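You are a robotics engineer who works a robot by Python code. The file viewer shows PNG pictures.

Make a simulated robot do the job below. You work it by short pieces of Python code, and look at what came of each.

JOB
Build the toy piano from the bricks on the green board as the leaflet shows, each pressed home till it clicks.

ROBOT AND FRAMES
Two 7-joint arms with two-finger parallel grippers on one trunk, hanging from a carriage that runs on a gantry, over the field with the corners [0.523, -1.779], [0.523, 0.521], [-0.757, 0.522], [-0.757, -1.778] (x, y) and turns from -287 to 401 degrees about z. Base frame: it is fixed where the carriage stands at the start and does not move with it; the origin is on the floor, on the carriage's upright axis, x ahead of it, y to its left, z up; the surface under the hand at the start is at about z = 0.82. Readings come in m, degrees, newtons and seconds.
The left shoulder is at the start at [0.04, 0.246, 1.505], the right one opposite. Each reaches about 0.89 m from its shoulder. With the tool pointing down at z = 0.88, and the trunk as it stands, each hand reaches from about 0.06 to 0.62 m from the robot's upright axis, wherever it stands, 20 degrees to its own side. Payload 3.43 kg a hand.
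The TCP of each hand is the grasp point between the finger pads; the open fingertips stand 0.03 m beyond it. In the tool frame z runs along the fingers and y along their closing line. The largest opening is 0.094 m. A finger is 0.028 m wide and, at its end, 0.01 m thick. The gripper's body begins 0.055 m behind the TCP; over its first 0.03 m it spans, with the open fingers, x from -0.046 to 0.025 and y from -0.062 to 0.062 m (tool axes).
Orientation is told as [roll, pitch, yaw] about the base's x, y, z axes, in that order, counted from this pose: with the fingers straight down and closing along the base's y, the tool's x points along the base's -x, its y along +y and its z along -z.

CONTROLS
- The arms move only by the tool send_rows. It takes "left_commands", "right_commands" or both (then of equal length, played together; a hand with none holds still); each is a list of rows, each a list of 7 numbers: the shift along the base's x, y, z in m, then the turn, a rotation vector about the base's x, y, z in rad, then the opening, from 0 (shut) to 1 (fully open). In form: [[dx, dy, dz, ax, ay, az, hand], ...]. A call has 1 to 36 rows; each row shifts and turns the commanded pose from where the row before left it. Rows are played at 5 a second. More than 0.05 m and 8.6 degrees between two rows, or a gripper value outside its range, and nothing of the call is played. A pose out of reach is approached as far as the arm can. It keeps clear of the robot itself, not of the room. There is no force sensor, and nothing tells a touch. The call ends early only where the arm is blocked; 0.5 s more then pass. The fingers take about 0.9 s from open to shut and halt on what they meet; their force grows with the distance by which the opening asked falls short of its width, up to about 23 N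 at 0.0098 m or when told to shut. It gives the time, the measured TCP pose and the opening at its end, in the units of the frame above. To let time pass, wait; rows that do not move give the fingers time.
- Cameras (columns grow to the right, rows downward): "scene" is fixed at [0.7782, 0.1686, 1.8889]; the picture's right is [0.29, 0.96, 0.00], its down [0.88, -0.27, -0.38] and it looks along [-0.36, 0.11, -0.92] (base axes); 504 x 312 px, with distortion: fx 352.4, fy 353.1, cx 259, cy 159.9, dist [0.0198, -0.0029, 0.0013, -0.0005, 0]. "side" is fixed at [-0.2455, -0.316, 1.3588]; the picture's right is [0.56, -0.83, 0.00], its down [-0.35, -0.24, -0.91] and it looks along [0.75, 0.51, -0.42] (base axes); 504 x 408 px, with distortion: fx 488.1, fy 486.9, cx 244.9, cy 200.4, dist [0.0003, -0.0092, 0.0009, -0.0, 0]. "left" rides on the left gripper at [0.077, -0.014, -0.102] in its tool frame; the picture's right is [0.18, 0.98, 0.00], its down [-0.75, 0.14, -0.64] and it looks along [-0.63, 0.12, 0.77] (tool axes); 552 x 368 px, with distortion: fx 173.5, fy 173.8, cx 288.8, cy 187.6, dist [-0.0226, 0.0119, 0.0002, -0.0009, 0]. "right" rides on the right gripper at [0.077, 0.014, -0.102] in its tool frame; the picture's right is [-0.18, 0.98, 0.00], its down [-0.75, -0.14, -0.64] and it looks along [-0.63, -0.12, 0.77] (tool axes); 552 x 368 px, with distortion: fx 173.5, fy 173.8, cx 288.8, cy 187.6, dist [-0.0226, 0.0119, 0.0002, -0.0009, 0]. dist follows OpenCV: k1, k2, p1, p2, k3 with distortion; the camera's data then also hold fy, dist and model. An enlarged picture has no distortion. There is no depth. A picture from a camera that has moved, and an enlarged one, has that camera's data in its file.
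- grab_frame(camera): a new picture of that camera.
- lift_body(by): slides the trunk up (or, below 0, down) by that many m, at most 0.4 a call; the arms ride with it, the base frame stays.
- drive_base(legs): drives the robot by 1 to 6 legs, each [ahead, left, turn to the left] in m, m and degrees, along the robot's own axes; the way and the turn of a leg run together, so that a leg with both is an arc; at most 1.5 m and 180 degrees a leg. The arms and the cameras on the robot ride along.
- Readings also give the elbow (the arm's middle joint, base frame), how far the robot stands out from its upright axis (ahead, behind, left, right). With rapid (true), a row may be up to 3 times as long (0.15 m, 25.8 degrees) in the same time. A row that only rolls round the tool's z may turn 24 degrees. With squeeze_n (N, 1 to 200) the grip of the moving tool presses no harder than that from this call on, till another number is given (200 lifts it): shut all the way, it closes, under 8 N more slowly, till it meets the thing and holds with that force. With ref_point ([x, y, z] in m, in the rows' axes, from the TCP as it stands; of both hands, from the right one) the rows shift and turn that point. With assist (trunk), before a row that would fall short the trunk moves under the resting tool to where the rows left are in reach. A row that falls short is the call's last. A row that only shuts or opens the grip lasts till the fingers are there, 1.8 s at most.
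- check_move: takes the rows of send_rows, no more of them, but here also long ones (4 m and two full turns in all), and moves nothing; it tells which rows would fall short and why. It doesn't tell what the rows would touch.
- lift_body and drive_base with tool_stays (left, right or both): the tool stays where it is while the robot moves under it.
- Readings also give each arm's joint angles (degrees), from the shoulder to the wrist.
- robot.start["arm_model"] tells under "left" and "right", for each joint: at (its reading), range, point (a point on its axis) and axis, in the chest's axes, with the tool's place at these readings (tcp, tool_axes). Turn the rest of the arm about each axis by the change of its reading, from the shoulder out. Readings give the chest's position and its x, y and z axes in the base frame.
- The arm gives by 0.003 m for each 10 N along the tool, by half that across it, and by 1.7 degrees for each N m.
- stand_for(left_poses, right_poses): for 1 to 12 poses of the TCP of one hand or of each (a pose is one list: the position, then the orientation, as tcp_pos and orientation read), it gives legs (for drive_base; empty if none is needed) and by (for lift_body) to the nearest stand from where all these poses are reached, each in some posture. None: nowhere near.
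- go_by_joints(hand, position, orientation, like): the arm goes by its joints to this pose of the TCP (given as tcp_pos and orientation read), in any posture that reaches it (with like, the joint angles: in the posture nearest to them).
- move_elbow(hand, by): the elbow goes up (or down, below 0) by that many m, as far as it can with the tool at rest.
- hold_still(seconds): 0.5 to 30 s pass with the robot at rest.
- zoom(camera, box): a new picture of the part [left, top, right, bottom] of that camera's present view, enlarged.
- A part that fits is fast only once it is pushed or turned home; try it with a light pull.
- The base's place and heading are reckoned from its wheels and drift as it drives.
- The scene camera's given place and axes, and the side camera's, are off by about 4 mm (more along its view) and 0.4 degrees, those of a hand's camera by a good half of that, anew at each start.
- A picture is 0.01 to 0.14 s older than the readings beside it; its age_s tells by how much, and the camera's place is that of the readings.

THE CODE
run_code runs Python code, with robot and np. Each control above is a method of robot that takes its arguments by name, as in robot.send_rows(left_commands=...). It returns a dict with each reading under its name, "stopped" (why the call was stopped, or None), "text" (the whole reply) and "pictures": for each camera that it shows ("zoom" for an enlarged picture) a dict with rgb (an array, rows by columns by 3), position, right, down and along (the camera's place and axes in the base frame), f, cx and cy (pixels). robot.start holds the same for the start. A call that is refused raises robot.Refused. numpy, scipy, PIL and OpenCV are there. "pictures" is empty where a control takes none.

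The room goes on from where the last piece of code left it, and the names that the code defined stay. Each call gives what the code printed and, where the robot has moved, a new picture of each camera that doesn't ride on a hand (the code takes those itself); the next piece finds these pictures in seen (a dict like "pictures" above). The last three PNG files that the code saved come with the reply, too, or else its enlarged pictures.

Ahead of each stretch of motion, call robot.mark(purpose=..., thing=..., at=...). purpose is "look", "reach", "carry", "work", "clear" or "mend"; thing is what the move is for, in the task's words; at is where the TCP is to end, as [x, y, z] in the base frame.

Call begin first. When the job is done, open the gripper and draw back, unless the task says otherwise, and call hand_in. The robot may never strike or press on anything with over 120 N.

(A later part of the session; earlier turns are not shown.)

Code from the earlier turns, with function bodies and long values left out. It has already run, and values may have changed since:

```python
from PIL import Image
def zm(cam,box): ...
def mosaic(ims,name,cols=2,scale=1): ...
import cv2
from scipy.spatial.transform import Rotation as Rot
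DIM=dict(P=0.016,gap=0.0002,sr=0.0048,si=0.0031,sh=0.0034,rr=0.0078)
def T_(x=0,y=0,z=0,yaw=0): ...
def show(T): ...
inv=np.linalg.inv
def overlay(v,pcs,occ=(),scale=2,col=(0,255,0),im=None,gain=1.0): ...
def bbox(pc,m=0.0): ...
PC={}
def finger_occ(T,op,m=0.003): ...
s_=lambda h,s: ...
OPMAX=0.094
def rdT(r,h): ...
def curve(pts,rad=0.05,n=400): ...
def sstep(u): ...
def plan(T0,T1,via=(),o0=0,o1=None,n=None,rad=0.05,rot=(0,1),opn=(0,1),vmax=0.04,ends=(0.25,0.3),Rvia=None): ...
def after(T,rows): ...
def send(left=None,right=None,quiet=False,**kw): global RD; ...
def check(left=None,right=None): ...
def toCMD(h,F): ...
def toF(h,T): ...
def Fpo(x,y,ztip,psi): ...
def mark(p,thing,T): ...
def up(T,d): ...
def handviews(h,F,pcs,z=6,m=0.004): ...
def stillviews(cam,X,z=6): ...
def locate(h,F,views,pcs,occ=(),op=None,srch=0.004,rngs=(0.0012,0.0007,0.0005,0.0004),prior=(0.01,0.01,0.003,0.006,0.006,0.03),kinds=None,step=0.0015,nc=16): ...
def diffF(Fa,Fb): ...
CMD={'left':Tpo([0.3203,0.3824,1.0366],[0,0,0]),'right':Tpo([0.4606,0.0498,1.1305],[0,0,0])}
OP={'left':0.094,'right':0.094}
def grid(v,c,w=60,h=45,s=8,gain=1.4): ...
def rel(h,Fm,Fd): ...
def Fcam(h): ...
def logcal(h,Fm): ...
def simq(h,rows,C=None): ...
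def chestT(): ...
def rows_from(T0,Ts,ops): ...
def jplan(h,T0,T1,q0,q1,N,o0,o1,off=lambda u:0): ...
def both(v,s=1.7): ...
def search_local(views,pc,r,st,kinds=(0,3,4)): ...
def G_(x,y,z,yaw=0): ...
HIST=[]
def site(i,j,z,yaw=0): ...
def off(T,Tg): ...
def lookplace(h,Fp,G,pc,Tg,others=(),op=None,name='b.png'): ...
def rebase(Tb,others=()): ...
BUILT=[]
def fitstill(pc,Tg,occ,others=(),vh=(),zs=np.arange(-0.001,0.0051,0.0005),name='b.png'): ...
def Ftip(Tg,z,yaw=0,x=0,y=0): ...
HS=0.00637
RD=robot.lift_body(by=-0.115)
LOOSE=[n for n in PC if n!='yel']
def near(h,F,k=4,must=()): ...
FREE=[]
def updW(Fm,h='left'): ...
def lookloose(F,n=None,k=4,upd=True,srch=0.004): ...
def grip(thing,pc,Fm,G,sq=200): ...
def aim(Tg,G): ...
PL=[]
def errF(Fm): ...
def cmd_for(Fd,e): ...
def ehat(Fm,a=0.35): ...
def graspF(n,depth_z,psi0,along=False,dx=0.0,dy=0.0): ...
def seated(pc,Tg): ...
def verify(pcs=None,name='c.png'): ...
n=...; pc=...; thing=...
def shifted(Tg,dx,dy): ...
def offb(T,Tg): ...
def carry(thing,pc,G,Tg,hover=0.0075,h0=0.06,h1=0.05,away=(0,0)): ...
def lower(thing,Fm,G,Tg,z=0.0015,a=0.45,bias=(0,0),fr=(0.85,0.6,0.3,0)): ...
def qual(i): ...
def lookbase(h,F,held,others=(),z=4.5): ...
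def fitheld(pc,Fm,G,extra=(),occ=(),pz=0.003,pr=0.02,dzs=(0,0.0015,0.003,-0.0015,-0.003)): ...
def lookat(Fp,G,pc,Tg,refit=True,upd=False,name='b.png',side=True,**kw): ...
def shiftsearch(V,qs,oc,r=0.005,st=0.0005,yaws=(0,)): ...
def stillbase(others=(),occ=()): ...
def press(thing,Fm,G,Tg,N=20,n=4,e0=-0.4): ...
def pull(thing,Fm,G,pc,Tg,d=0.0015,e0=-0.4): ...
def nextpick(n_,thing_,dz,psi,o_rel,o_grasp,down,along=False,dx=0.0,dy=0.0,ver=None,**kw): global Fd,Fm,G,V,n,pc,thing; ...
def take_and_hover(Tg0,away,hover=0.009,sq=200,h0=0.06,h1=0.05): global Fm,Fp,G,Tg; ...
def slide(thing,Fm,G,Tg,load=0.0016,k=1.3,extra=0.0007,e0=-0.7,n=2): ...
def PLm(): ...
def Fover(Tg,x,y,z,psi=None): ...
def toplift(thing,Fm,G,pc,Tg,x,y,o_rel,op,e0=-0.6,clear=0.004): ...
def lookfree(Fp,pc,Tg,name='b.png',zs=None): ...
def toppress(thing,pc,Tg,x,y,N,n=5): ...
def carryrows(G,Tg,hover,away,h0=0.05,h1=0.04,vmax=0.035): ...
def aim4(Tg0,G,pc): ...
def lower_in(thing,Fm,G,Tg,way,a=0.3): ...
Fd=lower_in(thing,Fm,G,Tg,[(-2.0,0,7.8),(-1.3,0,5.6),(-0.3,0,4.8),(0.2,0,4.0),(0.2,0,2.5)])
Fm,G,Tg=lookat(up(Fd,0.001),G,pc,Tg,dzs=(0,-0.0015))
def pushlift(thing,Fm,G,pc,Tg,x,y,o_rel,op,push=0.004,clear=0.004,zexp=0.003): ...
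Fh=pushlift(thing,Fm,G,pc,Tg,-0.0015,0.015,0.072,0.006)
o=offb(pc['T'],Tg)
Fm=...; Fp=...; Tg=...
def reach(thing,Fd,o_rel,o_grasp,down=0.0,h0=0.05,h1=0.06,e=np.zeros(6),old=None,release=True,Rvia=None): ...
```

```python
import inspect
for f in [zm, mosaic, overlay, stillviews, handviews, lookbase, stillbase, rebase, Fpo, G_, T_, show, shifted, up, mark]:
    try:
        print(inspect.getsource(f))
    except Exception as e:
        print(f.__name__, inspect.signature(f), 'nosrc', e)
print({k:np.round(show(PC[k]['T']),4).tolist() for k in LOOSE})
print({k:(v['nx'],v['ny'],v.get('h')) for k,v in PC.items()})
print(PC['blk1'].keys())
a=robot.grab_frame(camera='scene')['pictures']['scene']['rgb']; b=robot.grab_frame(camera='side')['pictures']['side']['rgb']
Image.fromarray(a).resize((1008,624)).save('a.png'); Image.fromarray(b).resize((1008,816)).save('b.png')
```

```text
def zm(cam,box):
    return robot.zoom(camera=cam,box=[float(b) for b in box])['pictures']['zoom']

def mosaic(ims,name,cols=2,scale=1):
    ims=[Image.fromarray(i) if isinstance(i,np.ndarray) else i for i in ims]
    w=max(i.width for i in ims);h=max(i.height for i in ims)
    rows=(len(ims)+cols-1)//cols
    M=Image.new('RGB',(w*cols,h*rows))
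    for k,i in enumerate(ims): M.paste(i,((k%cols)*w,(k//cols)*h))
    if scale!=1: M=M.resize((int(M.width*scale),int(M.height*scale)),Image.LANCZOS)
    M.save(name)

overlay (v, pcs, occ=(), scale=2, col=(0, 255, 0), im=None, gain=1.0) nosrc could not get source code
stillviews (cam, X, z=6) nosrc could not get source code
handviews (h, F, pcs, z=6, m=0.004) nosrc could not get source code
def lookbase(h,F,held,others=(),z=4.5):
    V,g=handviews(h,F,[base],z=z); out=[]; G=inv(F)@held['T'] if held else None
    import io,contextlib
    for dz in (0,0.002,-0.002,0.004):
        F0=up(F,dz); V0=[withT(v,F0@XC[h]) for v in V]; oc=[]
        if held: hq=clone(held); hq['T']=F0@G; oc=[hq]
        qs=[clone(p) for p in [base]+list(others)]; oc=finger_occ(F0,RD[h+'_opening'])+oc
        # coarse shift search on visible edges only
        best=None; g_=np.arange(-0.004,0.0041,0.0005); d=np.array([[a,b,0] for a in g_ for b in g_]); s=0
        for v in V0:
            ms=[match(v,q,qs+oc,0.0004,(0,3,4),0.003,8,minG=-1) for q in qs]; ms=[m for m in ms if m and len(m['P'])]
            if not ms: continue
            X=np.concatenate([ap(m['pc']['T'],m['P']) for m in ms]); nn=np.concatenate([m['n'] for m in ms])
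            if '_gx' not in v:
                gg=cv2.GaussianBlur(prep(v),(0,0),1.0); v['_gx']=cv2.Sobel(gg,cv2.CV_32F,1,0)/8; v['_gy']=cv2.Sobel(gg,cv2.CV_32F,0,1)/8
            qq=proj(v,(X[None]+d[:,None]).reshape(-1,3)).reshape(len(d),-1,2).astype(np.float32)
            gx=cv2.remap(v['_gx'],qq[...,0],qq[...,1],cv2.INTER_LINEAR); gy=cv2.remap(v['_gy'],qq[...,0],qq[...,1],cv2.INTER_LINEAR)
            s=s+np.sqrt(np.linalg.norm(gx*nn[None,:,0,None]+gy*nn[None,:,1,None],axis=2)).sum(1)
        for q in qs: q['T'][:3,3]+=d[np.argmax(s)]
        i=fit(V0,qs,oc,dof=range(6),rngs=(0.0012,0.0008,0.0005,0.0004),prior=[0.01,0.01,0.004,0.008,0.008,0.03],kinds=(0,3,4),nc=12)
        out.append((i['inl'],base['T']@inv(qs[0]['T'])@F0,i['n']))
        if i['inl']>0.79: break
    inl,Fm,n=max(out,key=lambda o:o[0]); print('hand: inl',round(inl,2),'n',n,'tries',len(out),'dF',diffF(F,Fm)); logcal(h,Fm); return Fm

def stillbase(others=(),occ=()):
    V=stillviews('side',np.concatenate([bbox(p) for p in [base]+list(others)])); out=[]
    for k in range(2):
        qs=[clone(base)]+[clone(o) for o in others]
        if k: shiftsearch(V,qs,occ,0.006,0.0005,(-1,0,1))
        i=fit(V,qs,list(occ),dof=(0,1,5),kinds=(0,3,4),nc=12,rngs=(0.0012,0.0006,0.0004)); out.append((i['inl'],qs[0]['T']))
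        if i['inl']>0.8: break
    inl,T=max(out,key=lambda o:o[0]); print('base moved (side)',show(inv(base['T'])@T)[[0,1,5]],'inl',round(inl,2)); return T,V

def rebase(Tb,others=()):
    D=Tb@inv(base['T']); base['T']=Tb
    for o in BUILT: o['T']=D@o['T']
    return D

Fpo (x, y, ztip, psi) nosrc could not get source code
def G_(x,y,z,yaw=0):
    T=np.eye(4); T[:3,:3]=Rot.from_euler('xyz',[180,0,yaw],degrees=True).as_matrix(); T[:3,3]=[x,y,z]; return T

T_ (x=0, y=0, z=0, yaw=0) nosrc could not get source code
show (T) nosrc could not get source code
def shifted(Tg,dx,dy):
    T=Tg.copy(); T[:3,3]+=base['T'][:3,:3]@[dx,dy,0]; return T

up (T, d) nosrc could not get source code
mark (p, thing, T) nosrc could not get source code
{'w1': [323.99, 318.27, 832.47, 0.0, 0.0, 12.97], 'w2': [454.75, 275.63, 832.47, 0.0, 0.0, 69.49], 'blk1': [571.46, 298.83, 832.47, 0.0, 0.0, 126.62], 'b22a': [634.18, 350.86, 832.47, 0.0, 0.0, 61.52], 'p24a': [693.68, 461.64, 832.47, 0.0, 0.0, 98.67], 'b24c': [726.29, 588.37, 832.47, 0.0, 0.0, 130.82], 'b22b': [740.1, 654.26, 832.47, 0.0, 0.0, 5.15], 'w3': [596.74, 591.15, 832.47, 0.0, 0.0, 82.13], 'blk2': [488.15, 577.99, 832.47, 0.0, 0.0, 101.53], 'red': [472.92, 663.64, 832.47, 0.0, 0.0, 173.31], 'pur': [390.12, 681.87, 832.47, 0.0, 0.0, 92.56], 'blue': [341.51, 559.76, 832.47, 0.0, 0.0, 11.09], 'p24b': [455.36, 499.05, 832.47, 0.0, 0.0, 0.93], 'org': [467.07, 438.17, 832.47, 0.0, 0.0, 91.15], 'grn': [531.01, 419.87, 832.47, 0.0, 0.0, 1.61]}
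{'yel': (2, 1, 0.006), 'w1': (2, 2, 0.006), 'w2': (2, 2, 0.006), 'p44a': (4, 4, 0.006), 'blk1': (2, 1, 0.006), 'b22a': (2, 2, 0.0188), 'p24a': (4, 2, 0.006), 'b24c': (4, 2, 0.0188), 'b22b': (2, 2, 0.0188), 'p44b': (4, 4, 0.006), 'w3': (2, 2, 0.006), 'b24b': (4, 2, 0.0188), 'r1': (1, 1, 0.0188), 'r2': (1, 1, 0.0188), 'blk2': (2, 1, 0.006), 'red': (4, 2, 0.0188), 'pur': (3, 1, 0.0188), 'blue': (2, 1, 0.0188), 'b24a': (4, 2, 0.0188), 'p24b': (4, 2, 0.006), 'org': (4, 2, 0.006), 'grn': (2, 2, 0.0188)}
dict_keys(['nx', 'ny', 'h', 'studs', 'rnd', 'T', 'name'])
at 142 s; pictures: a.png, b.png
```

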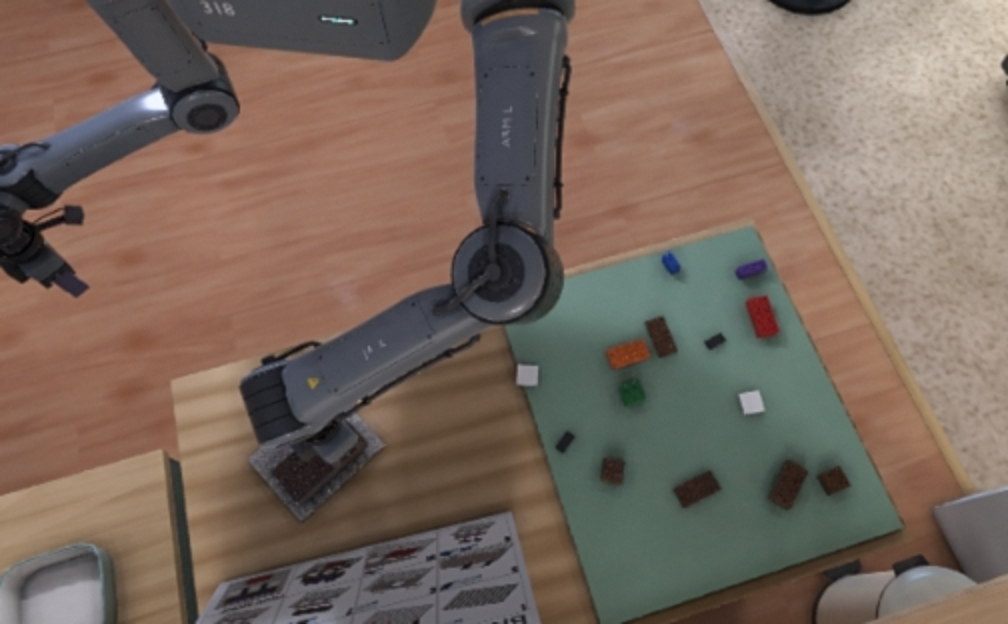

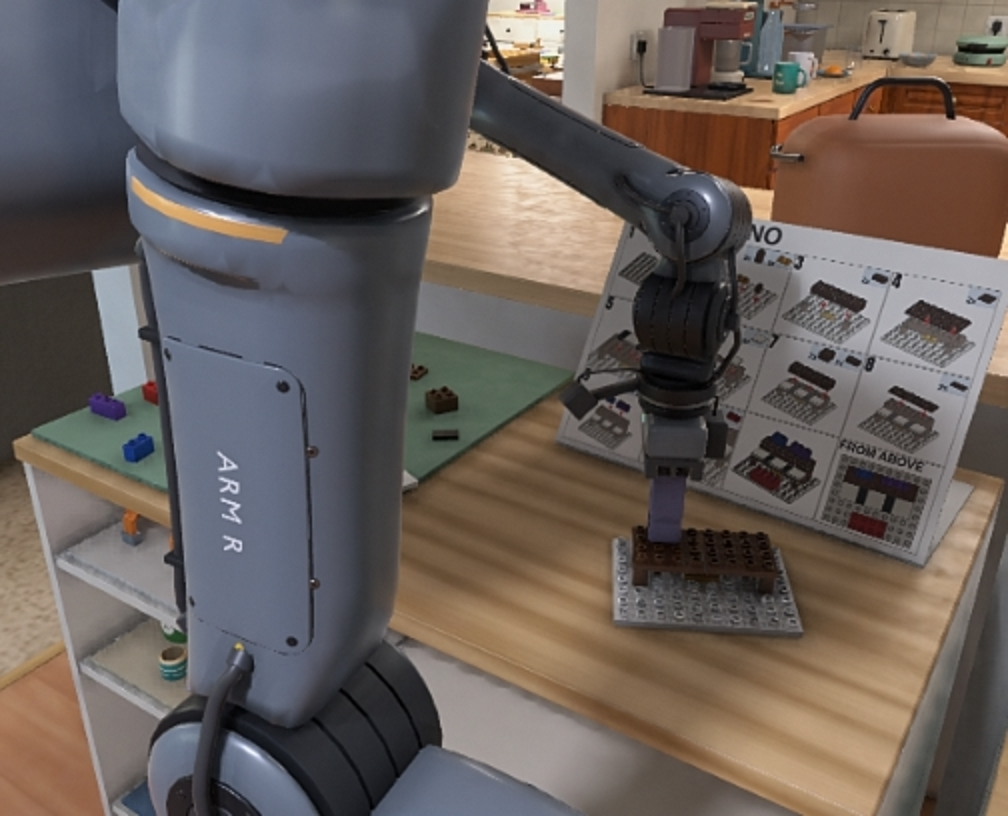

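```python
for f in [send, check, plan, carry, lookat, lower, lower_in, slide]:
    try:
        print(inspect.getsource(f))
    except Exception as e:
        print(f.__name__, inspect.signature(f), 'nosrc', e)
print(DIM); print(OP, OPMAX); print(RD['left_joints'] if 'left_joints' in RD else [k for k in RD])
print([ (j['range']) for j in robot.start['arm_model']['left']['joints']] if isinstance(robot.start['arm_model']['left'],dict) and 'joints' in robot.start['arm_model']['left'] else robot.start['arm_model']['left'])
print(PLm(), len(PL), len(FREE))
```

```text
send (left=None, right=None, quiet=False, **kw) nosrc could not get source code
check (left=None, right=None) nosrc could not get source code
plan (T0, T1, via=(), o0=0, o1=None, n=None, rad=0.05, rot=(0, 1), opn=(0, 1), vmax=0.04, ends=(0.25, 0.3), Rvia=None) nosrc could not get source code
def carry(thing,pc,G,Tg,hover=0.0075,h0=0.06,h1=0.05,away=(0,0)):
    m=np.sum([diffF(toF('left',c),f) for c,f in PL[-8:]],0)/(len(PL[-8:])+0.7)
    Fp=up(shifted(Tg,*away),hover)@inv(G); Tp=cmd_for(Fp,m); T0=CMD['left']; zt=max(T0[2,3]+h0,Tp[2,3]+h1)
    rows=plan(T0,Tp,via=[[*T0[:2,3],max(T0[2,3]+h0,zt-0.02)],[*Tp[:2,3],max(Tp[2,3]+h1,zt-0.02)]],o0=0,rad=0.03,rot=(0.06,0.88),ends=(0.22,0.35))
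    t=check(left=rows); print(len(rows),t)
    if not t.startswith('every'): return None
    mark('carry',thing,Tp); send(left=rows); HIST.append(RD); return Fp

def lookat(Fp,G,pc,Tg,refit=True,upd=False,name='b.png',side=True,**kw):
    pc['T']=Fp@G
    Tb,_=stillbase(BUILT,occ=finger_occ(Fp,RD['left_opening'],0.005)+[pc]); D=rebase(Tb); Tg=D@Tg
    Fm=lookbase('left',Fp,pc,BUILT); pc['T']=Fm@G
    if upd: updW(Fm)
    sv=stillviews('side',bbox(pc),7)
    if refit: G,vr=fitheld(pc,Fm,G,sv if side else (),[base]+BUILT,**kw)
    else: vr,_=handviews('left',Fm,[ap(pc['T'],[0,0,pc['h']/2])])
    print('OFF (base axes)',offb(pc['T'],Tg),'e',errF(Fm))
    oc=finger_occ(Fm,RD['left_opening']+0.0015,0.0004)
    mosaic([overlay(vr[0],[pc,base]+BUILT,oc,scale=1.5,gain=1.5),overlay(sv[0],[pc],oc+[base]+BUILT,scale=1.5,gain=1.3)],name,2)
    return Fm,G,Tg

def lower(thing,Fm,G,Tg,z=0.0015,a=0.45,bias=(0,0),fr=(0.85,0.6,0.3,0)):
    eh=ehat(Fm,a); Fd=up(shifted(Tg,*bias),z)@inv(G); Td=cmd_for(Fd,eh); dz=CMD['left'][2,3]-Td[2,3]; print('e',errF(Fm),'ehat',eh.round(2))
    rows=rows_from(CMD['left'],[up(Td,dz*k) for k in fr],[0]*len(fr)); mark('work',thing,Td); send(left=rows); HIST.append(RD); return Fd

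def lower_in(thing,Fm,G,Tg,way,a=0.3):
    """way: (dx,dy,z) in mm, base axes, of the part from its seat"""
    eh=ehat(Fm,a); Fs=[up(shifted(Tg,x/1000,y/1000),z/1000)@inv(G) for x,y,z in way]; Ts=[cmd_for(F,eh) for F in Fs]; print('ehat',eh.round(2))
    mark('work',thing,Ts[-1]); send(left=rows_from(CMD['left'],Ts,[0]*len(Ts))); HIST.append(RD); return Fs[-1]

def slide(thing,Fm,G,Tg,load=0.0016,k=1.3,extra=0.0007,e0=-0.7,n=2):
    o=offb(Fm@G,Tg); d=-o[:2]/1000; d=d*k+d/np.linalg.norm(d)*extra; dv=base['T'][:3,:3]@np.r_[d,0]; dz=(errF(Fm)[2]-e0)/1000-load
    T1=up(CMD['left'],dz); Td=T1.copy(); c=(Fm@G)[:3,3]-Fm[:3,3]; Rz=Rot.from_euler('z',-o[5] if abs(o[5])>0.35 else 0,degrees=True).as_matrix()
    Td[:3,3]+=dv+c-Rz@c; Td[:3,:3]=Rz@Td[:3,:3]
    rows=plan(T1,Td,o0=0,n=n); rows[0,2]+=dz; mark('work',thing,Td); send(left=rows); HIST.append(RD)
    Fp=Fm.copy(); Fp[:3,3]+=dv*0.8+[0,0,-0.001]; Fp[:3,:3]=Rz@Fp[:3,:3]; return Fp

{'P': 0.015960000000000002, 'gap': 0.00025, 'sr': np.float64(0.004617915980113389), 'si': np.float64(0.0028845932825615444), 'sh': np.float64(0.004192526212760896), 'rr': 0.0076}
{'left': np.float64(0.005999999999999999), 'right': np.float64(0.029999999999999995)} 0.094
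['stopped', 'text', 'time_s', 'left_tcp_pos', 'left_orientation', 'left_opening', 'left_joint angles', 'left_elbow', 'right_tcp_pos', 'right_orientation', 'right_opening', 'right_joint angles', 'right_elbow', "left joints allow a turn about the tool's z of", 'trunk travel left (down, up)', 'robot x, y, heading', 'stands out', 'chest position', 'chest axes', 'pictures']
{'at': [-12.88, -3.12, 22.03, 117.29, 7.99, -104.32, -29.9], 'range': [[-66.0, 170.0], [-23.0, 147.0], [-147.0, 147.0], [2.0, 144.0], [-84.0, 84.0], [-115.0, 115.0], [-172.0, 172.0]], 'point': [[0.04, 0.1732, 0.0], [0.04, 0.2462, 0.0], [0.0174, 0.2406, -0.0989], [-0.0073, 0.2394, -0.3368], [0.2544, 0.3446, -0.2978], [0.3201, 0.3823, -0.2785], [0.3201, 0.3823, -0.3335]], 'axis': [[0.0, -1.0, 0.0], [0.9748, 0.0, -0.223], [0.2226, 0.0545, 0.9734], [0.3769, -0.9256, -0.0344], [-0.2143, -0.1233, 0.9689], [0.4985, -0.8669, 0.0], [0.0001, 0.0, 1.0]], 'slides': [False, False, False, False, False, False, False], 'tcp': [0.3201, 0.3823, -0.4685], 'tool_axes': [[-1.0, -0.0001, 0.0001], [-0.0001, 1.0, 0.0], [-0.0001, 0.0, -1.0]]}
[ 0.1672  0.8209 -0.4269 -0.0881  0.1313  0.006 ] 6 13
at 142 s; pictures: none, as the robot has not moved
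```

```python
sc=robot.grab_frame(camera='scene')['pictures']['scene']; sd_=robot.grab_frame(camera='side')['pictures']['side']
def ray0(p,u,v):
    d=np.array(p['along'])+np.array(p['right'])*(u-p['cx'])/p['f']+np.array(p['down'])*(v-p['cy'])/p['f']; return np.array(p['position']),d/np.linalg.norm(d)
def onz(p,u,v,z):
    o,d=ray0(p,u,v); return o+d*(z-o[2])/d[2]
print('leaflet bottom corners',onz(sc,513/2,514/2,0.824).round(3),onz(sd_,557/2,443/2,0.824).round(3),onz(sd_,924/2,567/2,0.824).round(3))
def tryreach(n_,dz,psi,o_rel,o_grasp,along=False,dx=0.0,dy=0.0,h0=0.05,h1=0.06):
    Fd_=graspF(n_,dz,psi,along,dx,dy); T0=CMD['left']; Td=cmd_for(Fd_,np.zeros(6)); zt=max(T0[2,3]+h0,Td[2,3]+h1)
    rows=plan(T0,Td,via=[[*T0[:2,3],max(T0[2,3]+h0,zt-0.02)],[*Td[:2,3],max(Td[2,3]+h1,zt-0.02)]],o0=o_rel,o1=o_grasp,rad=0.03,rot=(0.08,0.88),opn=(0.2,0.55),ends=(0.25,0.35))
    print(n_,psi,len(rows),check(left=rows[:36]))
tryreach('blk1',0.0021,-144,0.006,0.044,True,h0=0.055,h1=0.05)
tryreach('blk2',0.0021,12,0.006,0.044,True,h0=0.055,h1=0.05)
print(RD["left joints allow a turn about the tool's z of"], RD['left_joint angles'])
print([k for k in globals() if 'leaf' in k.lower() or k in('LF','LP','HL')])
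```

```text
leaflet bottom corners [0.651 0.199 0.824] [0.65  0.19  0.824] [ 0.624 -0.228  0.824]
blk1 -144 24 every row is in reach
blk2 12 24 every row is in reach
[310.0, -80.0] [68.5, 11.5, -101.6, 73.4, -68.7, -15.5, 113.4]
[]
at 142 s; pictures: scene, side
```

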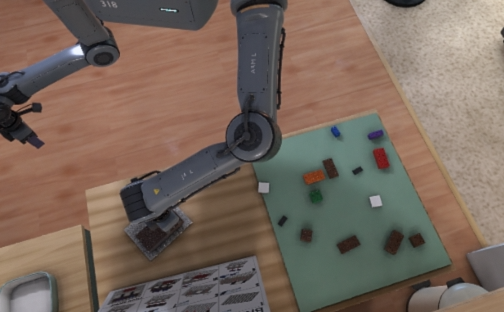

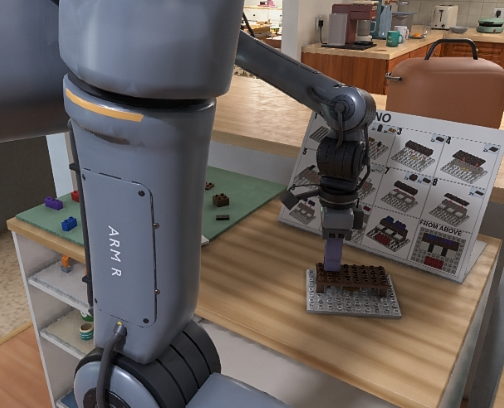

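```python
nextpick('blk1','black 1x2 tile',0.0021,-144,0.006,0.044,0,along=True,h0=0.055,h1=0.05,release=False,ver=BUILT[-2:])
print(RD['left_joint angles'],RD['stopped'])
```

```text
24 every row is in reach
left t 147.1 pos [0.5722, 0.2999, 0.8601] err mm [-1.8 -0.4 -3.9] deg [-0.06  0.08 -0.09] op 0.0429 q [  77.   54. -122.   92.  -47.   -9.    8.]
base [473.68 -62.99 823.45   0.     0.   -61.91] [ 0.05 -0.01  0.  ] 0.91
p44a seat [-0.01  0.01  0.   -0.09  0.07  0.03] n 2966 inl 0.9
p44b seat [ 0.06 -0.07  0.08 -0.11  0.   -0.04] n 2912 inl 0.95
locate n 829 / 830 med 0.42 inl 0.78 dF mm [-2.37  0.52 -1.26] deg [-0.01  0.13 -0.11]
arm error [-2.2   0.48 -1.17 -0.01  0.13 -0.11] W [ 2.55  1.78 -0.47 -0.04]
in F [  1.65   1.86  30.84 179.89  -0.06 -90.12] elbow [0.4825, 0.4872, 1.3219]
[76.6, 54.0, -121.9, 91.9, -47.4, -9.0, 7.5] None
at 147 s; pictures: scene, side, c.png, d.png
```

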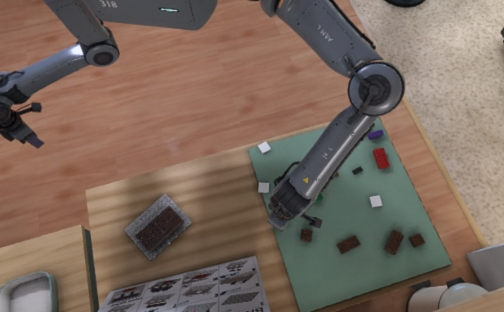

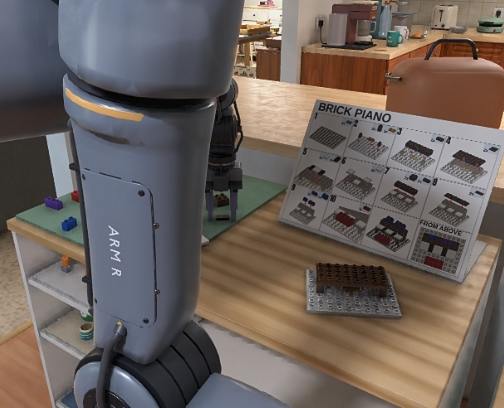

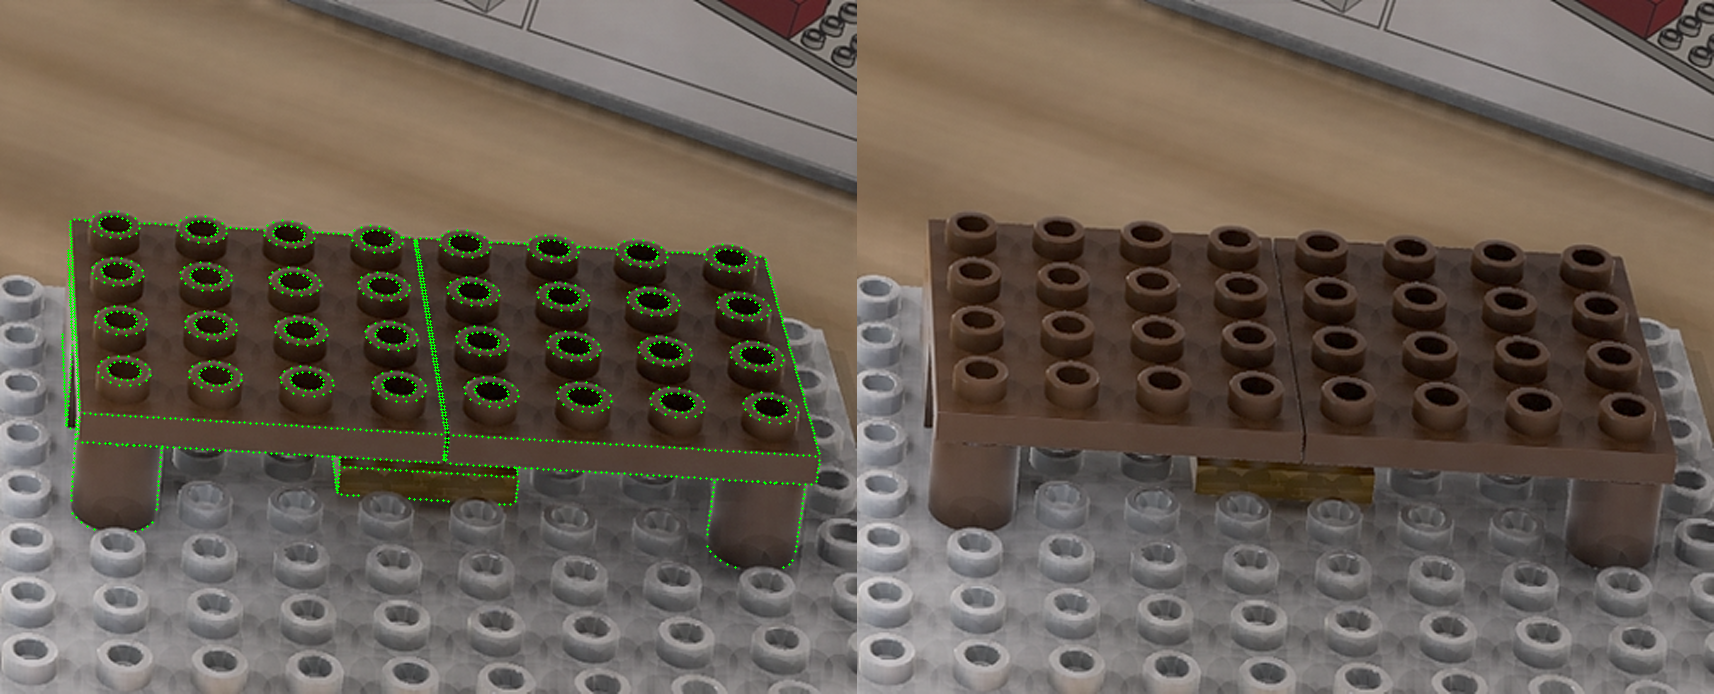

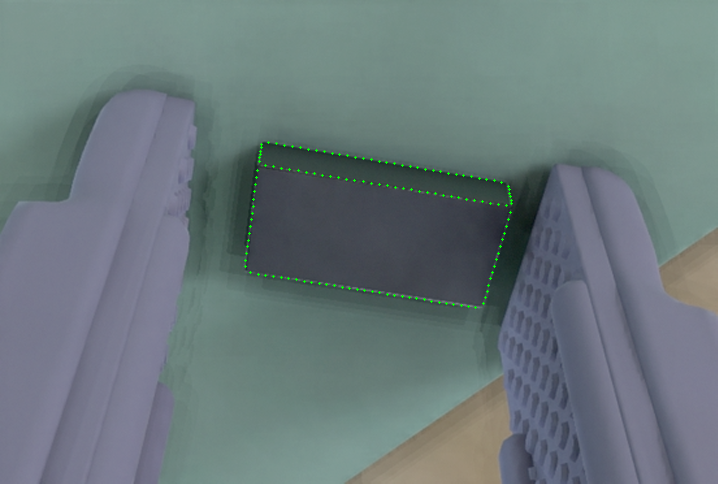

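```python
def grip2(dF=(0,0,0),sq=15):
    """close, with a small shift (finger frame, m) on the way"""
    global G,Fm
    dv=Fm[:3,:3]@np.array(dF,float); Td=CMD['left'].copy(); Td[:3,3]+=dv
    w=abs((G[:3,:3]@np.array([pc['nx'],pc['ny'],0])*DIM['P'])[1])
    rows=([[*dv,0,0,0,(OP['left']-0.002)/OPMAX]] if np.linalg.norm(dv)>0 else [])+[[0,0,0,0,0,0,0]]
    mark('reach',thing,Td); send(left=rows,squeeze_n=sq); HIST.append(RD); LOOSE.remove(n)
    F2=Fm.copy(); F2[:3,3]+=dv; G1=inv(F2)@pc['T']; e=Rot.from_matrix(G1[:3,:3]).as_euler('xyz',degrees=True)
    G1=G_(G1[0,3],0,G1[2,3],round(e[2]/90)*90); Fm=F2
    G,vr=fitheld(pc,Fm,G1,pz=0.001 if np.linalg.norm(dv)>0 else 0.0002,pr=0.006,dzs=(0,0.001,-0.001) if np.linalg.norm(dv)>0 else (0,))
    print('opening',RD['left_opening'],'width',round(w,4))
    Image.fromarray(overlay(vr[0],[pc],finger_occ(Fm,RD['left_opening']+0.0015,0.0004),scale=1.5,gain=1.6)).save('d.png')
grip2((0,0,-0.001),15)
```

```text
left t 148.8 pos [0.573, 0.3004, 0.8629] err mm [-1.   0.1 -2.1] deg [-0.06  0.08 -0.09] op 0.0313 q [  77.   54. -122.   92.  -48.   -9.    8.]
held [   1.05   -0.08   32.9  -179.8     0.18  -89.9 ] n 126 inl 0.87 q [0.63, 0.61, 0.62] sd [0.05 0.12 0.2  0.27 0.3  0.19]
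opening 0.0313 width 0.0319
at 149 s; pictures: scene, side, d.png
```

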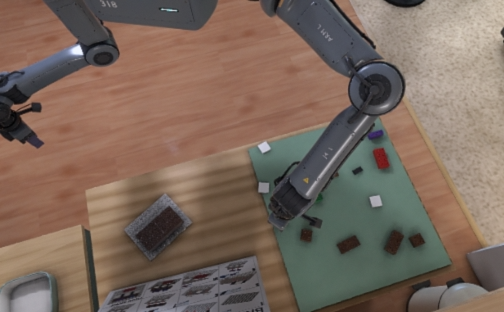

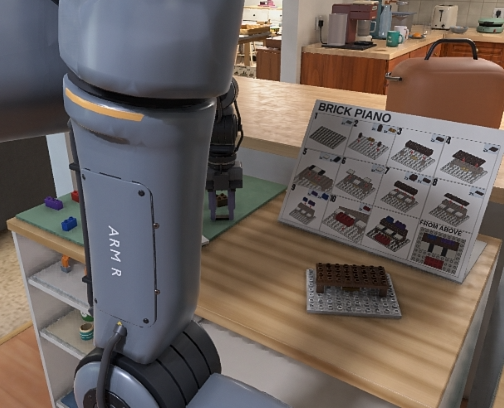

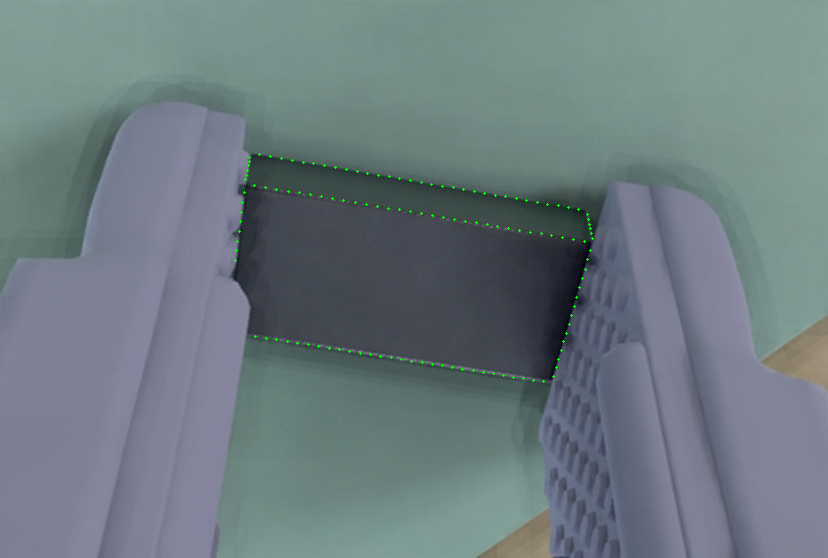

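```python
def hoverat(Tg0,away=(0,0),hover=0.009,h0=0.05,h1=0.04):
    global G,Tg,Fm,Fp
    Tg=aim4(Tg0,G,pc); Fp,Tp,rows=carryrows(G,Tg,hover,away,h0,h1)
    t=check(left=rows); print(len(rows),t)
    if not t.startswith('every'): return None
    mark('carry',thing,Tp); send(left=rows); HIST.append(RD)
    if RD['left_opening']<0.008: print('EMPTY HAND'); return None
    Fm,G,Tg=lookat(Fp,G,pc,Tg,upd=False,name='a.png'); o=offb(Fm@G,Tg)
    if o[2]>4.6: updW(Fm); PL.append((CMD['left'].copy(),Fm.copy()))
    return o
o=hoverat(site(6,3.5,5*HS,90),hover=0.0085,h0=0.05,h1=0.04)
```

```text
23 every row is in reach
left t 153.7 pos [0.4877, -0.0854, 0.8947] err mm [ 0.  -0.9 -1.9] deg [-0.21 -0.06 -0.16] op 0.0313 q [  70.   -1. -102.   57.  -69.  -11.  111.]
base moved (side) [ 0.01 -0.01 -0.03] inl 0.86
hand: inl 0.86 n 2290 tries 1 dF [-0.14  0.77  0.26 -0.18 -0.22 -0.11]
held [  2.07  -0.49  31.31 178.96  -0.03 -90.  ] n 118 inl 0.88 q [0.58, 0.7, 0.29, 0.7, 0.26] sd [0.09 0.2  0.34 0.35 0.58 0.32]
OFF (base axes) [-1.62 -0.1  10.35  0.33  0.97  0.02] e [ 0.17  1.56 -0.08 -0.27 -0.09 -0.11]
arm error [ 0.17  1.45 -0.08 -0.27 -0.09 -0.1 ] W [ 2.55  1.66 -0.46 -0.03]
at 154 s; pictures: scene, side, a.png
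```

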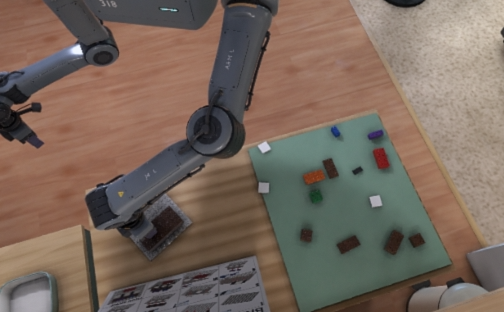

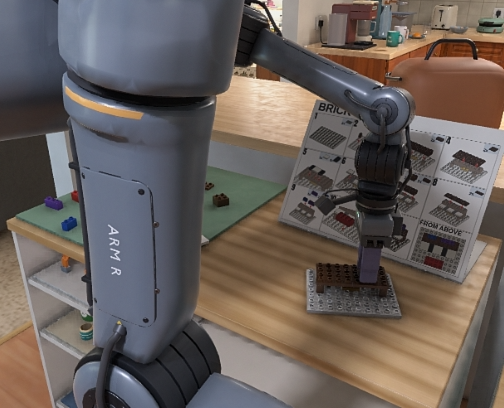

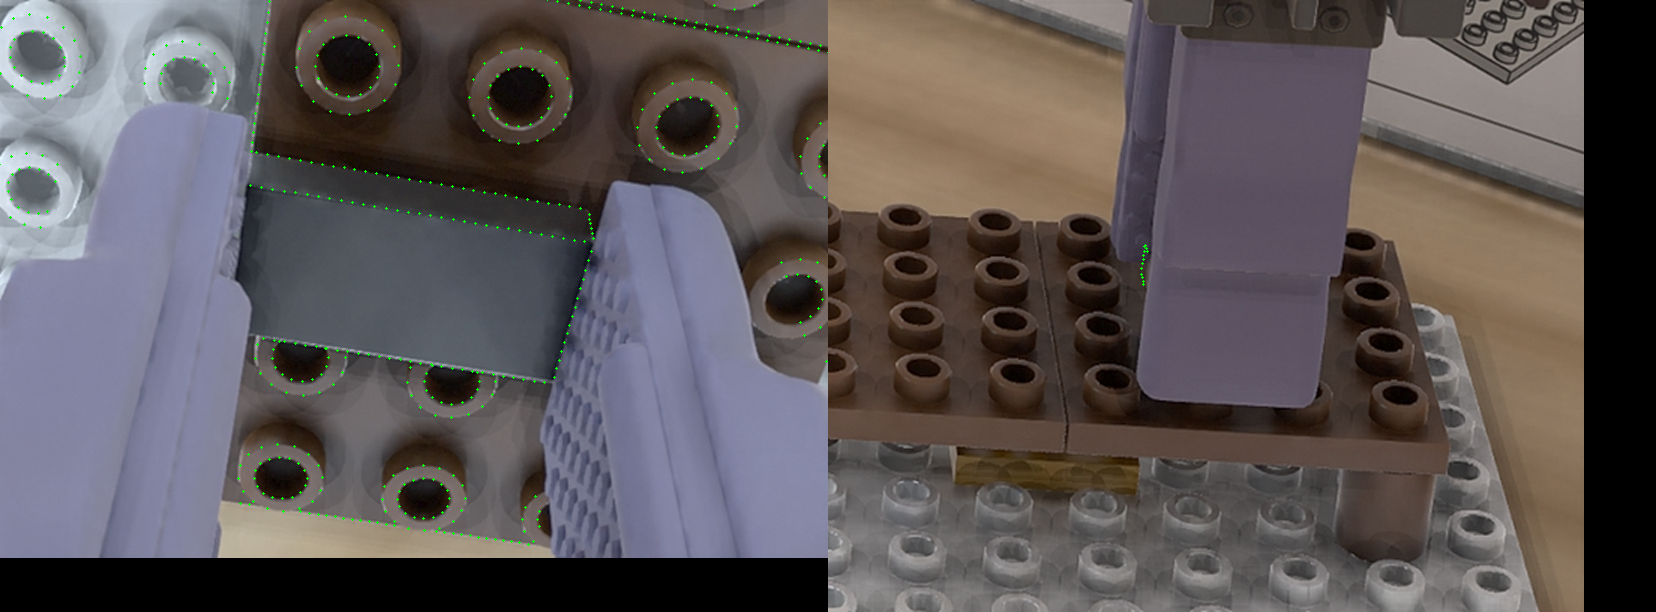

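```python
for z0 in (0.0313,0.0329,0.034):
    G1=G_(0.00105+(0.0329-z0)*0.6,0,z0,-90)
    Gq,_=fitheld(pc,Fm,G1,pz=0.004,pr=0.004,dzs=(0,))
    print('  off',offb(Fm@Gq,Tg))
v=stillviews('side',bbox(pc),7)[0]
G1=G_(0.00105,-0.00008,0.0329,-90); pc['T']=Fm@G1
im=cv2.resize((255*(v['rgb']/255.)**(1/2.0)).astype(np.uint8),None,fx=2.2,fy=2.2,interpolation=cv2.INTER_CUBIC)
Image.fromarray(im).save('a.png')
Image.fromarray(overlay(v,[pc],finger_occ(Fm,RD['left_opening']+0.0005,0.0),scale=2.2,gain=2.0)).save('b.png')
print(offb(Fm@G1,Tg))
```

```text
held [   1.1    -0.06   32.89 -179.97    0.04  -89.57] n 126 inl 0.75 q [0.54] sd [0.04 0.12 0.21 0.19 0.22 0.17]
  off [-0.66  0.35  8.77  0.25 -0.1  -0.41]
held [   1.16   -0.06   32.79 -179.98    0.05  -89.61] n 125 inl 0.72 q [0.51] sd [0.05 0.13 0.22 0.2  0.22 0.17]
  off [-0.72  0.34  8.87  0.25 -0.09 -0.36]
held [   1.12   -0.05   32.84 -179.98    0.04  -89.58] n 126 inl 0.74 q [0.52] sd [0.04 0.13 0.22 0.19 0.22 0.17]
  off [-0.68  0.35  8.82  0.25 -0.09 -0.39]
[-0.61  0.33  8.76  0.29 -0.07  0.03]
at 154 s; pictures: a.png, b.png
```

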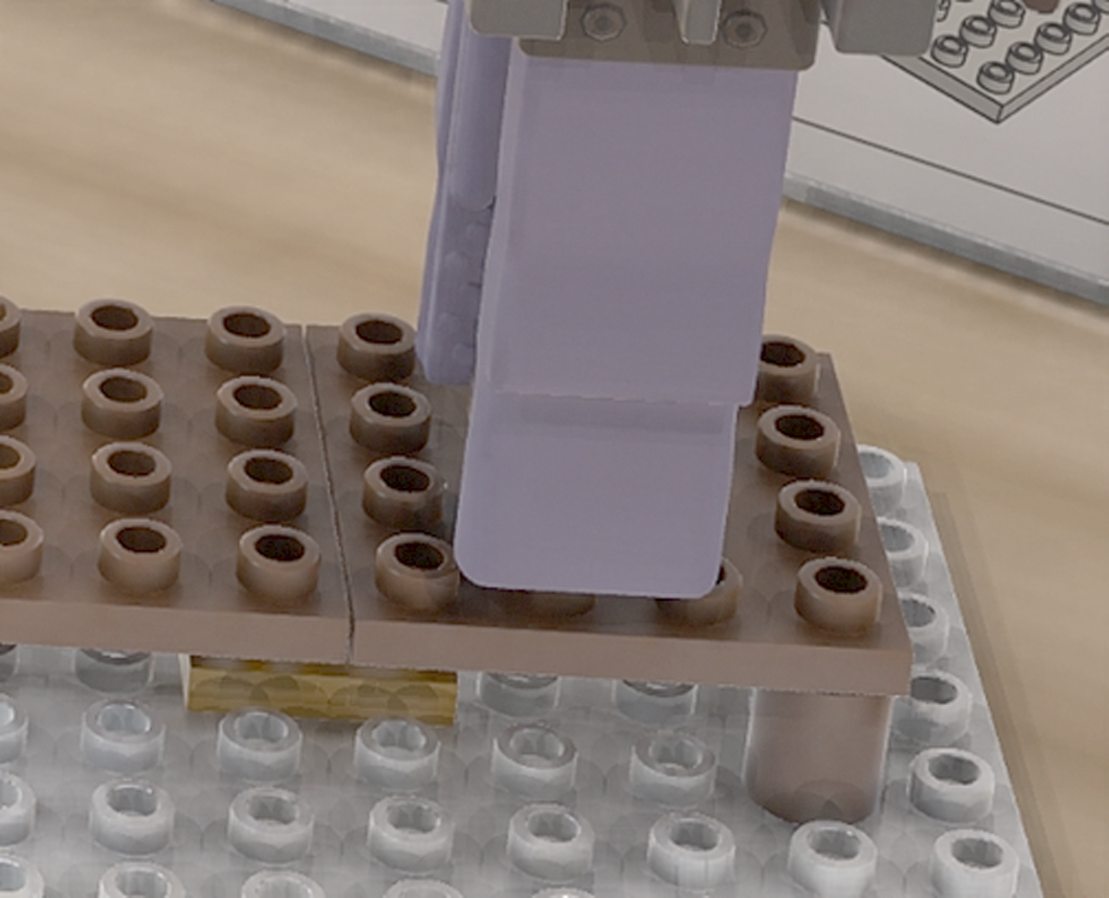

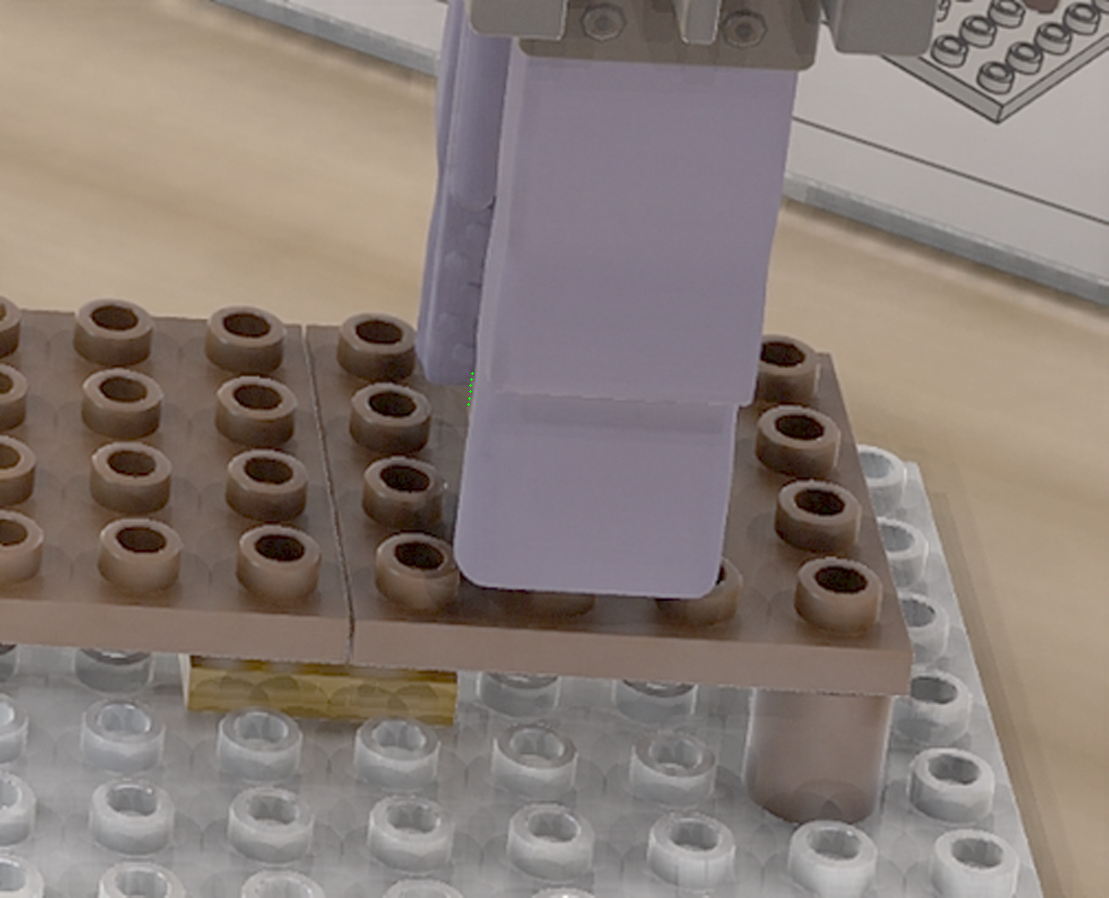

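```python
G=G_(0.0011,-0.00006,0.03287,-90); pc['T']=Fm@G
Fp=lower(thing,Fm,G,Tg,z=0.002,a=0.4)
Fm,G,Tg=lookat(Fp,G,pc,Tg,name='a.png',side=False,pr=0.006,dzs=(0,))
```

```text
e [ 0.17  1.45 -0.08 -0.27 -0.09 -0.1 ] ehat [ 0.24  1.06 -0.22 -0.22 -0.03 -0.07]
left t 154.8 pos [0.4863, -0.0869, 0.8879] err mm [-1.5 -2.1 -2. ] deg [ 0.05 -0.34 -0.  ] op 0.0313 q [  69.   -2. -102.   56.  -69.  -11.  110.]
base moved (side) [ 0.   -0.01 -0.  ] inl 0.86
hand: inl 0.85 n 2049 tries 1 dF [-0.73 -0.81  2.15  0.15 -0.35  0.01]
held [   1.22   -0.09   32.68 -179.94    0.15  -89.63] n 126 inl 0.75 q [0.56] sd [0.05 0.14 0.23 0.24 0.31 0.2 ]
OFF (base axes) [ 0.28 -0.84  4.34  0.23 -0.09 -0.35] e [-0.49  0.24  1.93 -0.08 -0.38 -0.06]
at 155 s; pictures: scene, side, a.png
```

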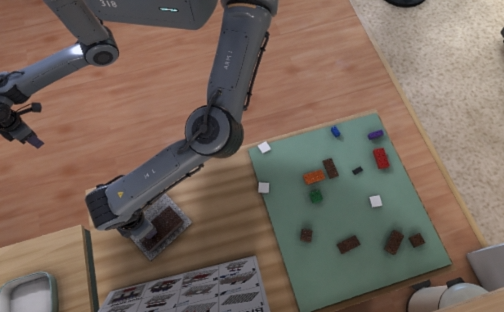

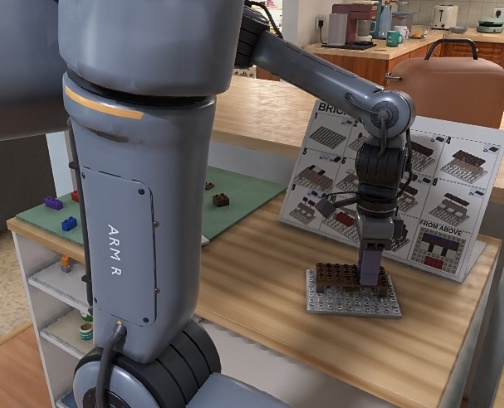

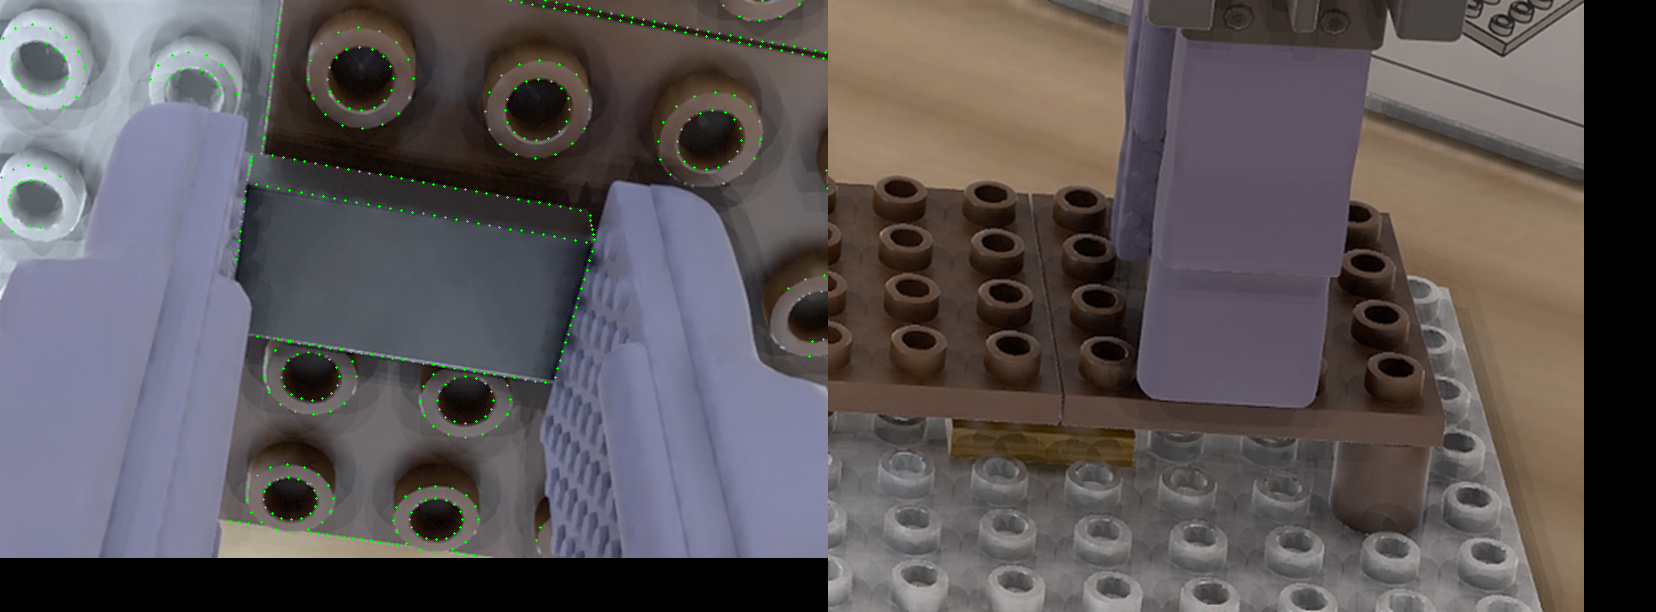

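```python
G=G_(0.0011,-0.00006,0.03287,-90)
Fp=slide(thing,Fm,G,Tg,load=0.002,k=1.2,extra=0.0005)
Fm,G,Tg=lookat(Fp,G,pc,Tg,name='a.png',side=False,pr=0.006,dzs=(0,))
```

```text
left t 155.6 pos [0.4876, -0.085, 0.8879] err mm [-1.1 -1.5 -2.7] deg [-0.13 -0.21 -0.1 ] op 0.0313 q [  69.   -1. -102.   56.  -69.  -11.  110.]
base moved (side) [-0.14  0.74  0.15] inl 0.85
hand: inl 0.85 n 2084 tries 1 dF [ 0.57  0.27 -0.09 -0.13  0.04 -0.02]
held [   1.29   -0.11   32.55 -179.95    0.16  -89.65] n 126 inl 0.75 q [0.56] sd [0.06 0.14 0.24 0.24 0.31 0.2 ]
OFF (base axes) [-0.12  0.05  3.38  0.12 -0.18 -0.51] e [-0.1   0.26  0.21 -0.21 -0.34 -0.08]
at 156 s; pictures: scene, side, a.png
```

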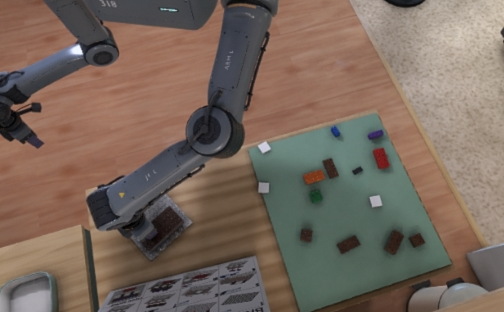

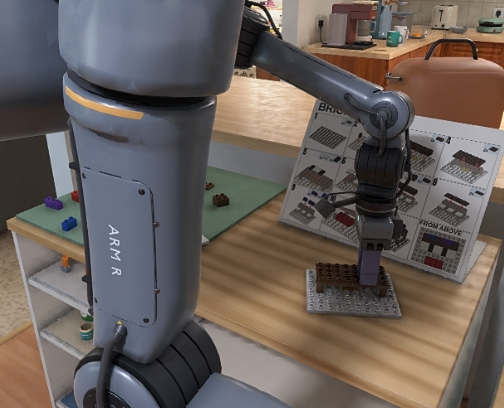

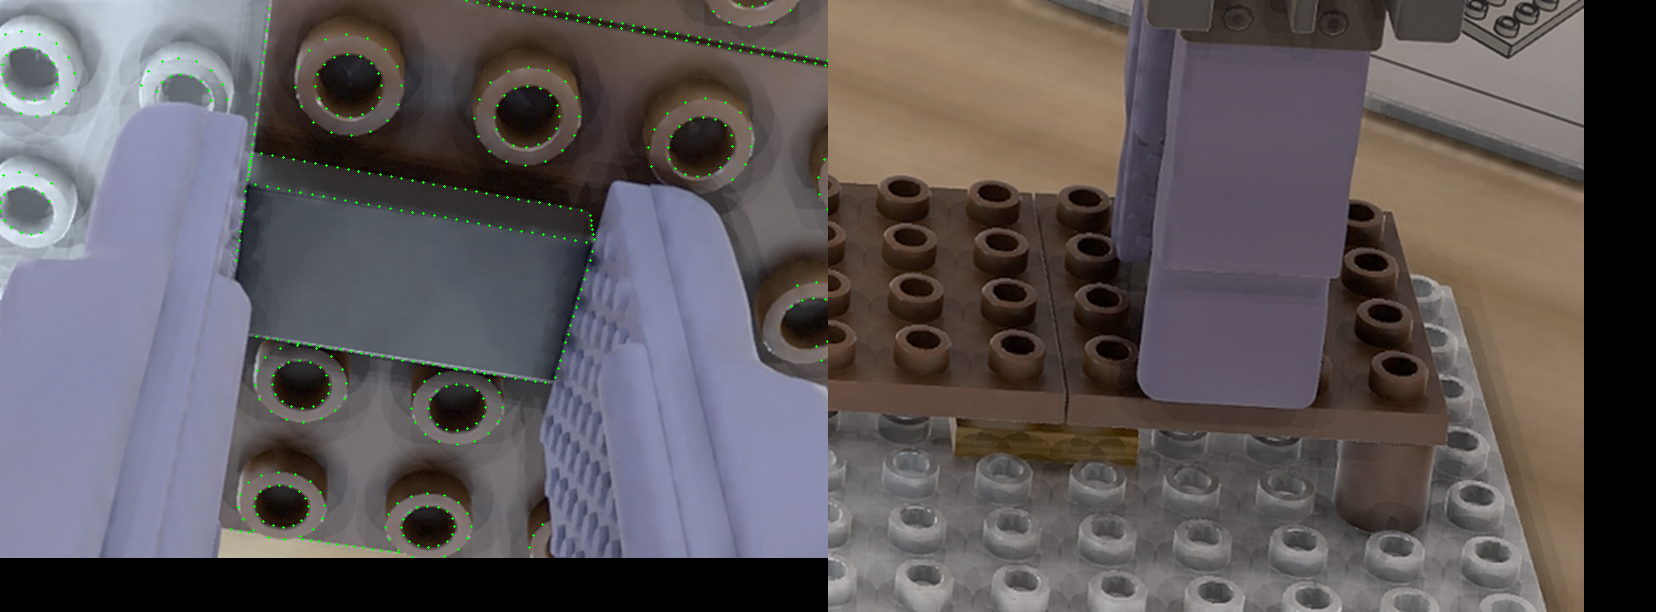

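```python
def pushlift2(x,y,o_rel,op=0.006,push=0.003,clear=0.004,zexp=0.0025):
    top=pc['h']+(DIM['sh'] if pc['studs'] else 0); load=(errF(Fm)[2]+0.5)/1000; z=offb(Fm@G,Tg)[2]/1000
    d1=push+(z-zexp)-load; d2=push-0.001
    Fh=Fover(Tg,x,y,top+zexp+clear); Th=cmd_for(Fh,PLm())
    if d1>0.0005:
        mark('work',thing,up(CMD['left'],-d1)); send(left=[[0,0,-d1*.5,0,0,0,0],[0,0,-d1*.5,0,0,0,0]],quiet=True); HIST.append(RD)
    T1=up(CMD['left'],d2); T2=T1.copy(); T2[2,3]=Th[2,3]; k=max(2,int(np.ceil((o_rel-op)/0.018)))
    rows=np.r_[[[0,0,d2,0,0,0,(RD['left_opening']+0.002)/OPMAX],[0,0,0,0,0,0,o_rel/OPMAX]],plan(T1,T2,o0=o_rel,n=3),plan(T2,Th,o0=o_rel,o1=op,n=k),[[0,0,0,0,0,0,op/OPMAX]]]
    mark('work',thing,Th); send(left=rows,squeeze_n=200); HIST.append(RD); pc['T']=up(Tg,zexp); return Fh
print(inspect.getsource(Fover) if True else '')
print(show(Fover(Tg,0,0,0.01)),show(Fm),show(Tg))
```

```text
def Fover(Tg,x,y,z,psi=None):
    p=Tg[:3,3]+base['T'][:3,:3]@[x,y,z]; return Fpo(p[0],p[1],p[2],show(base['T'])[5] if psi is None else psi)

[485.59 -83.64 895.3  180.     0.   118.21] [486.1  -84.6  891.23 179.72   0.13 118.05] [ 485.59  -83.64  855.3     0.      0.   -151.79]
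at 156 s; pictures: none, as the robot has not moved
```

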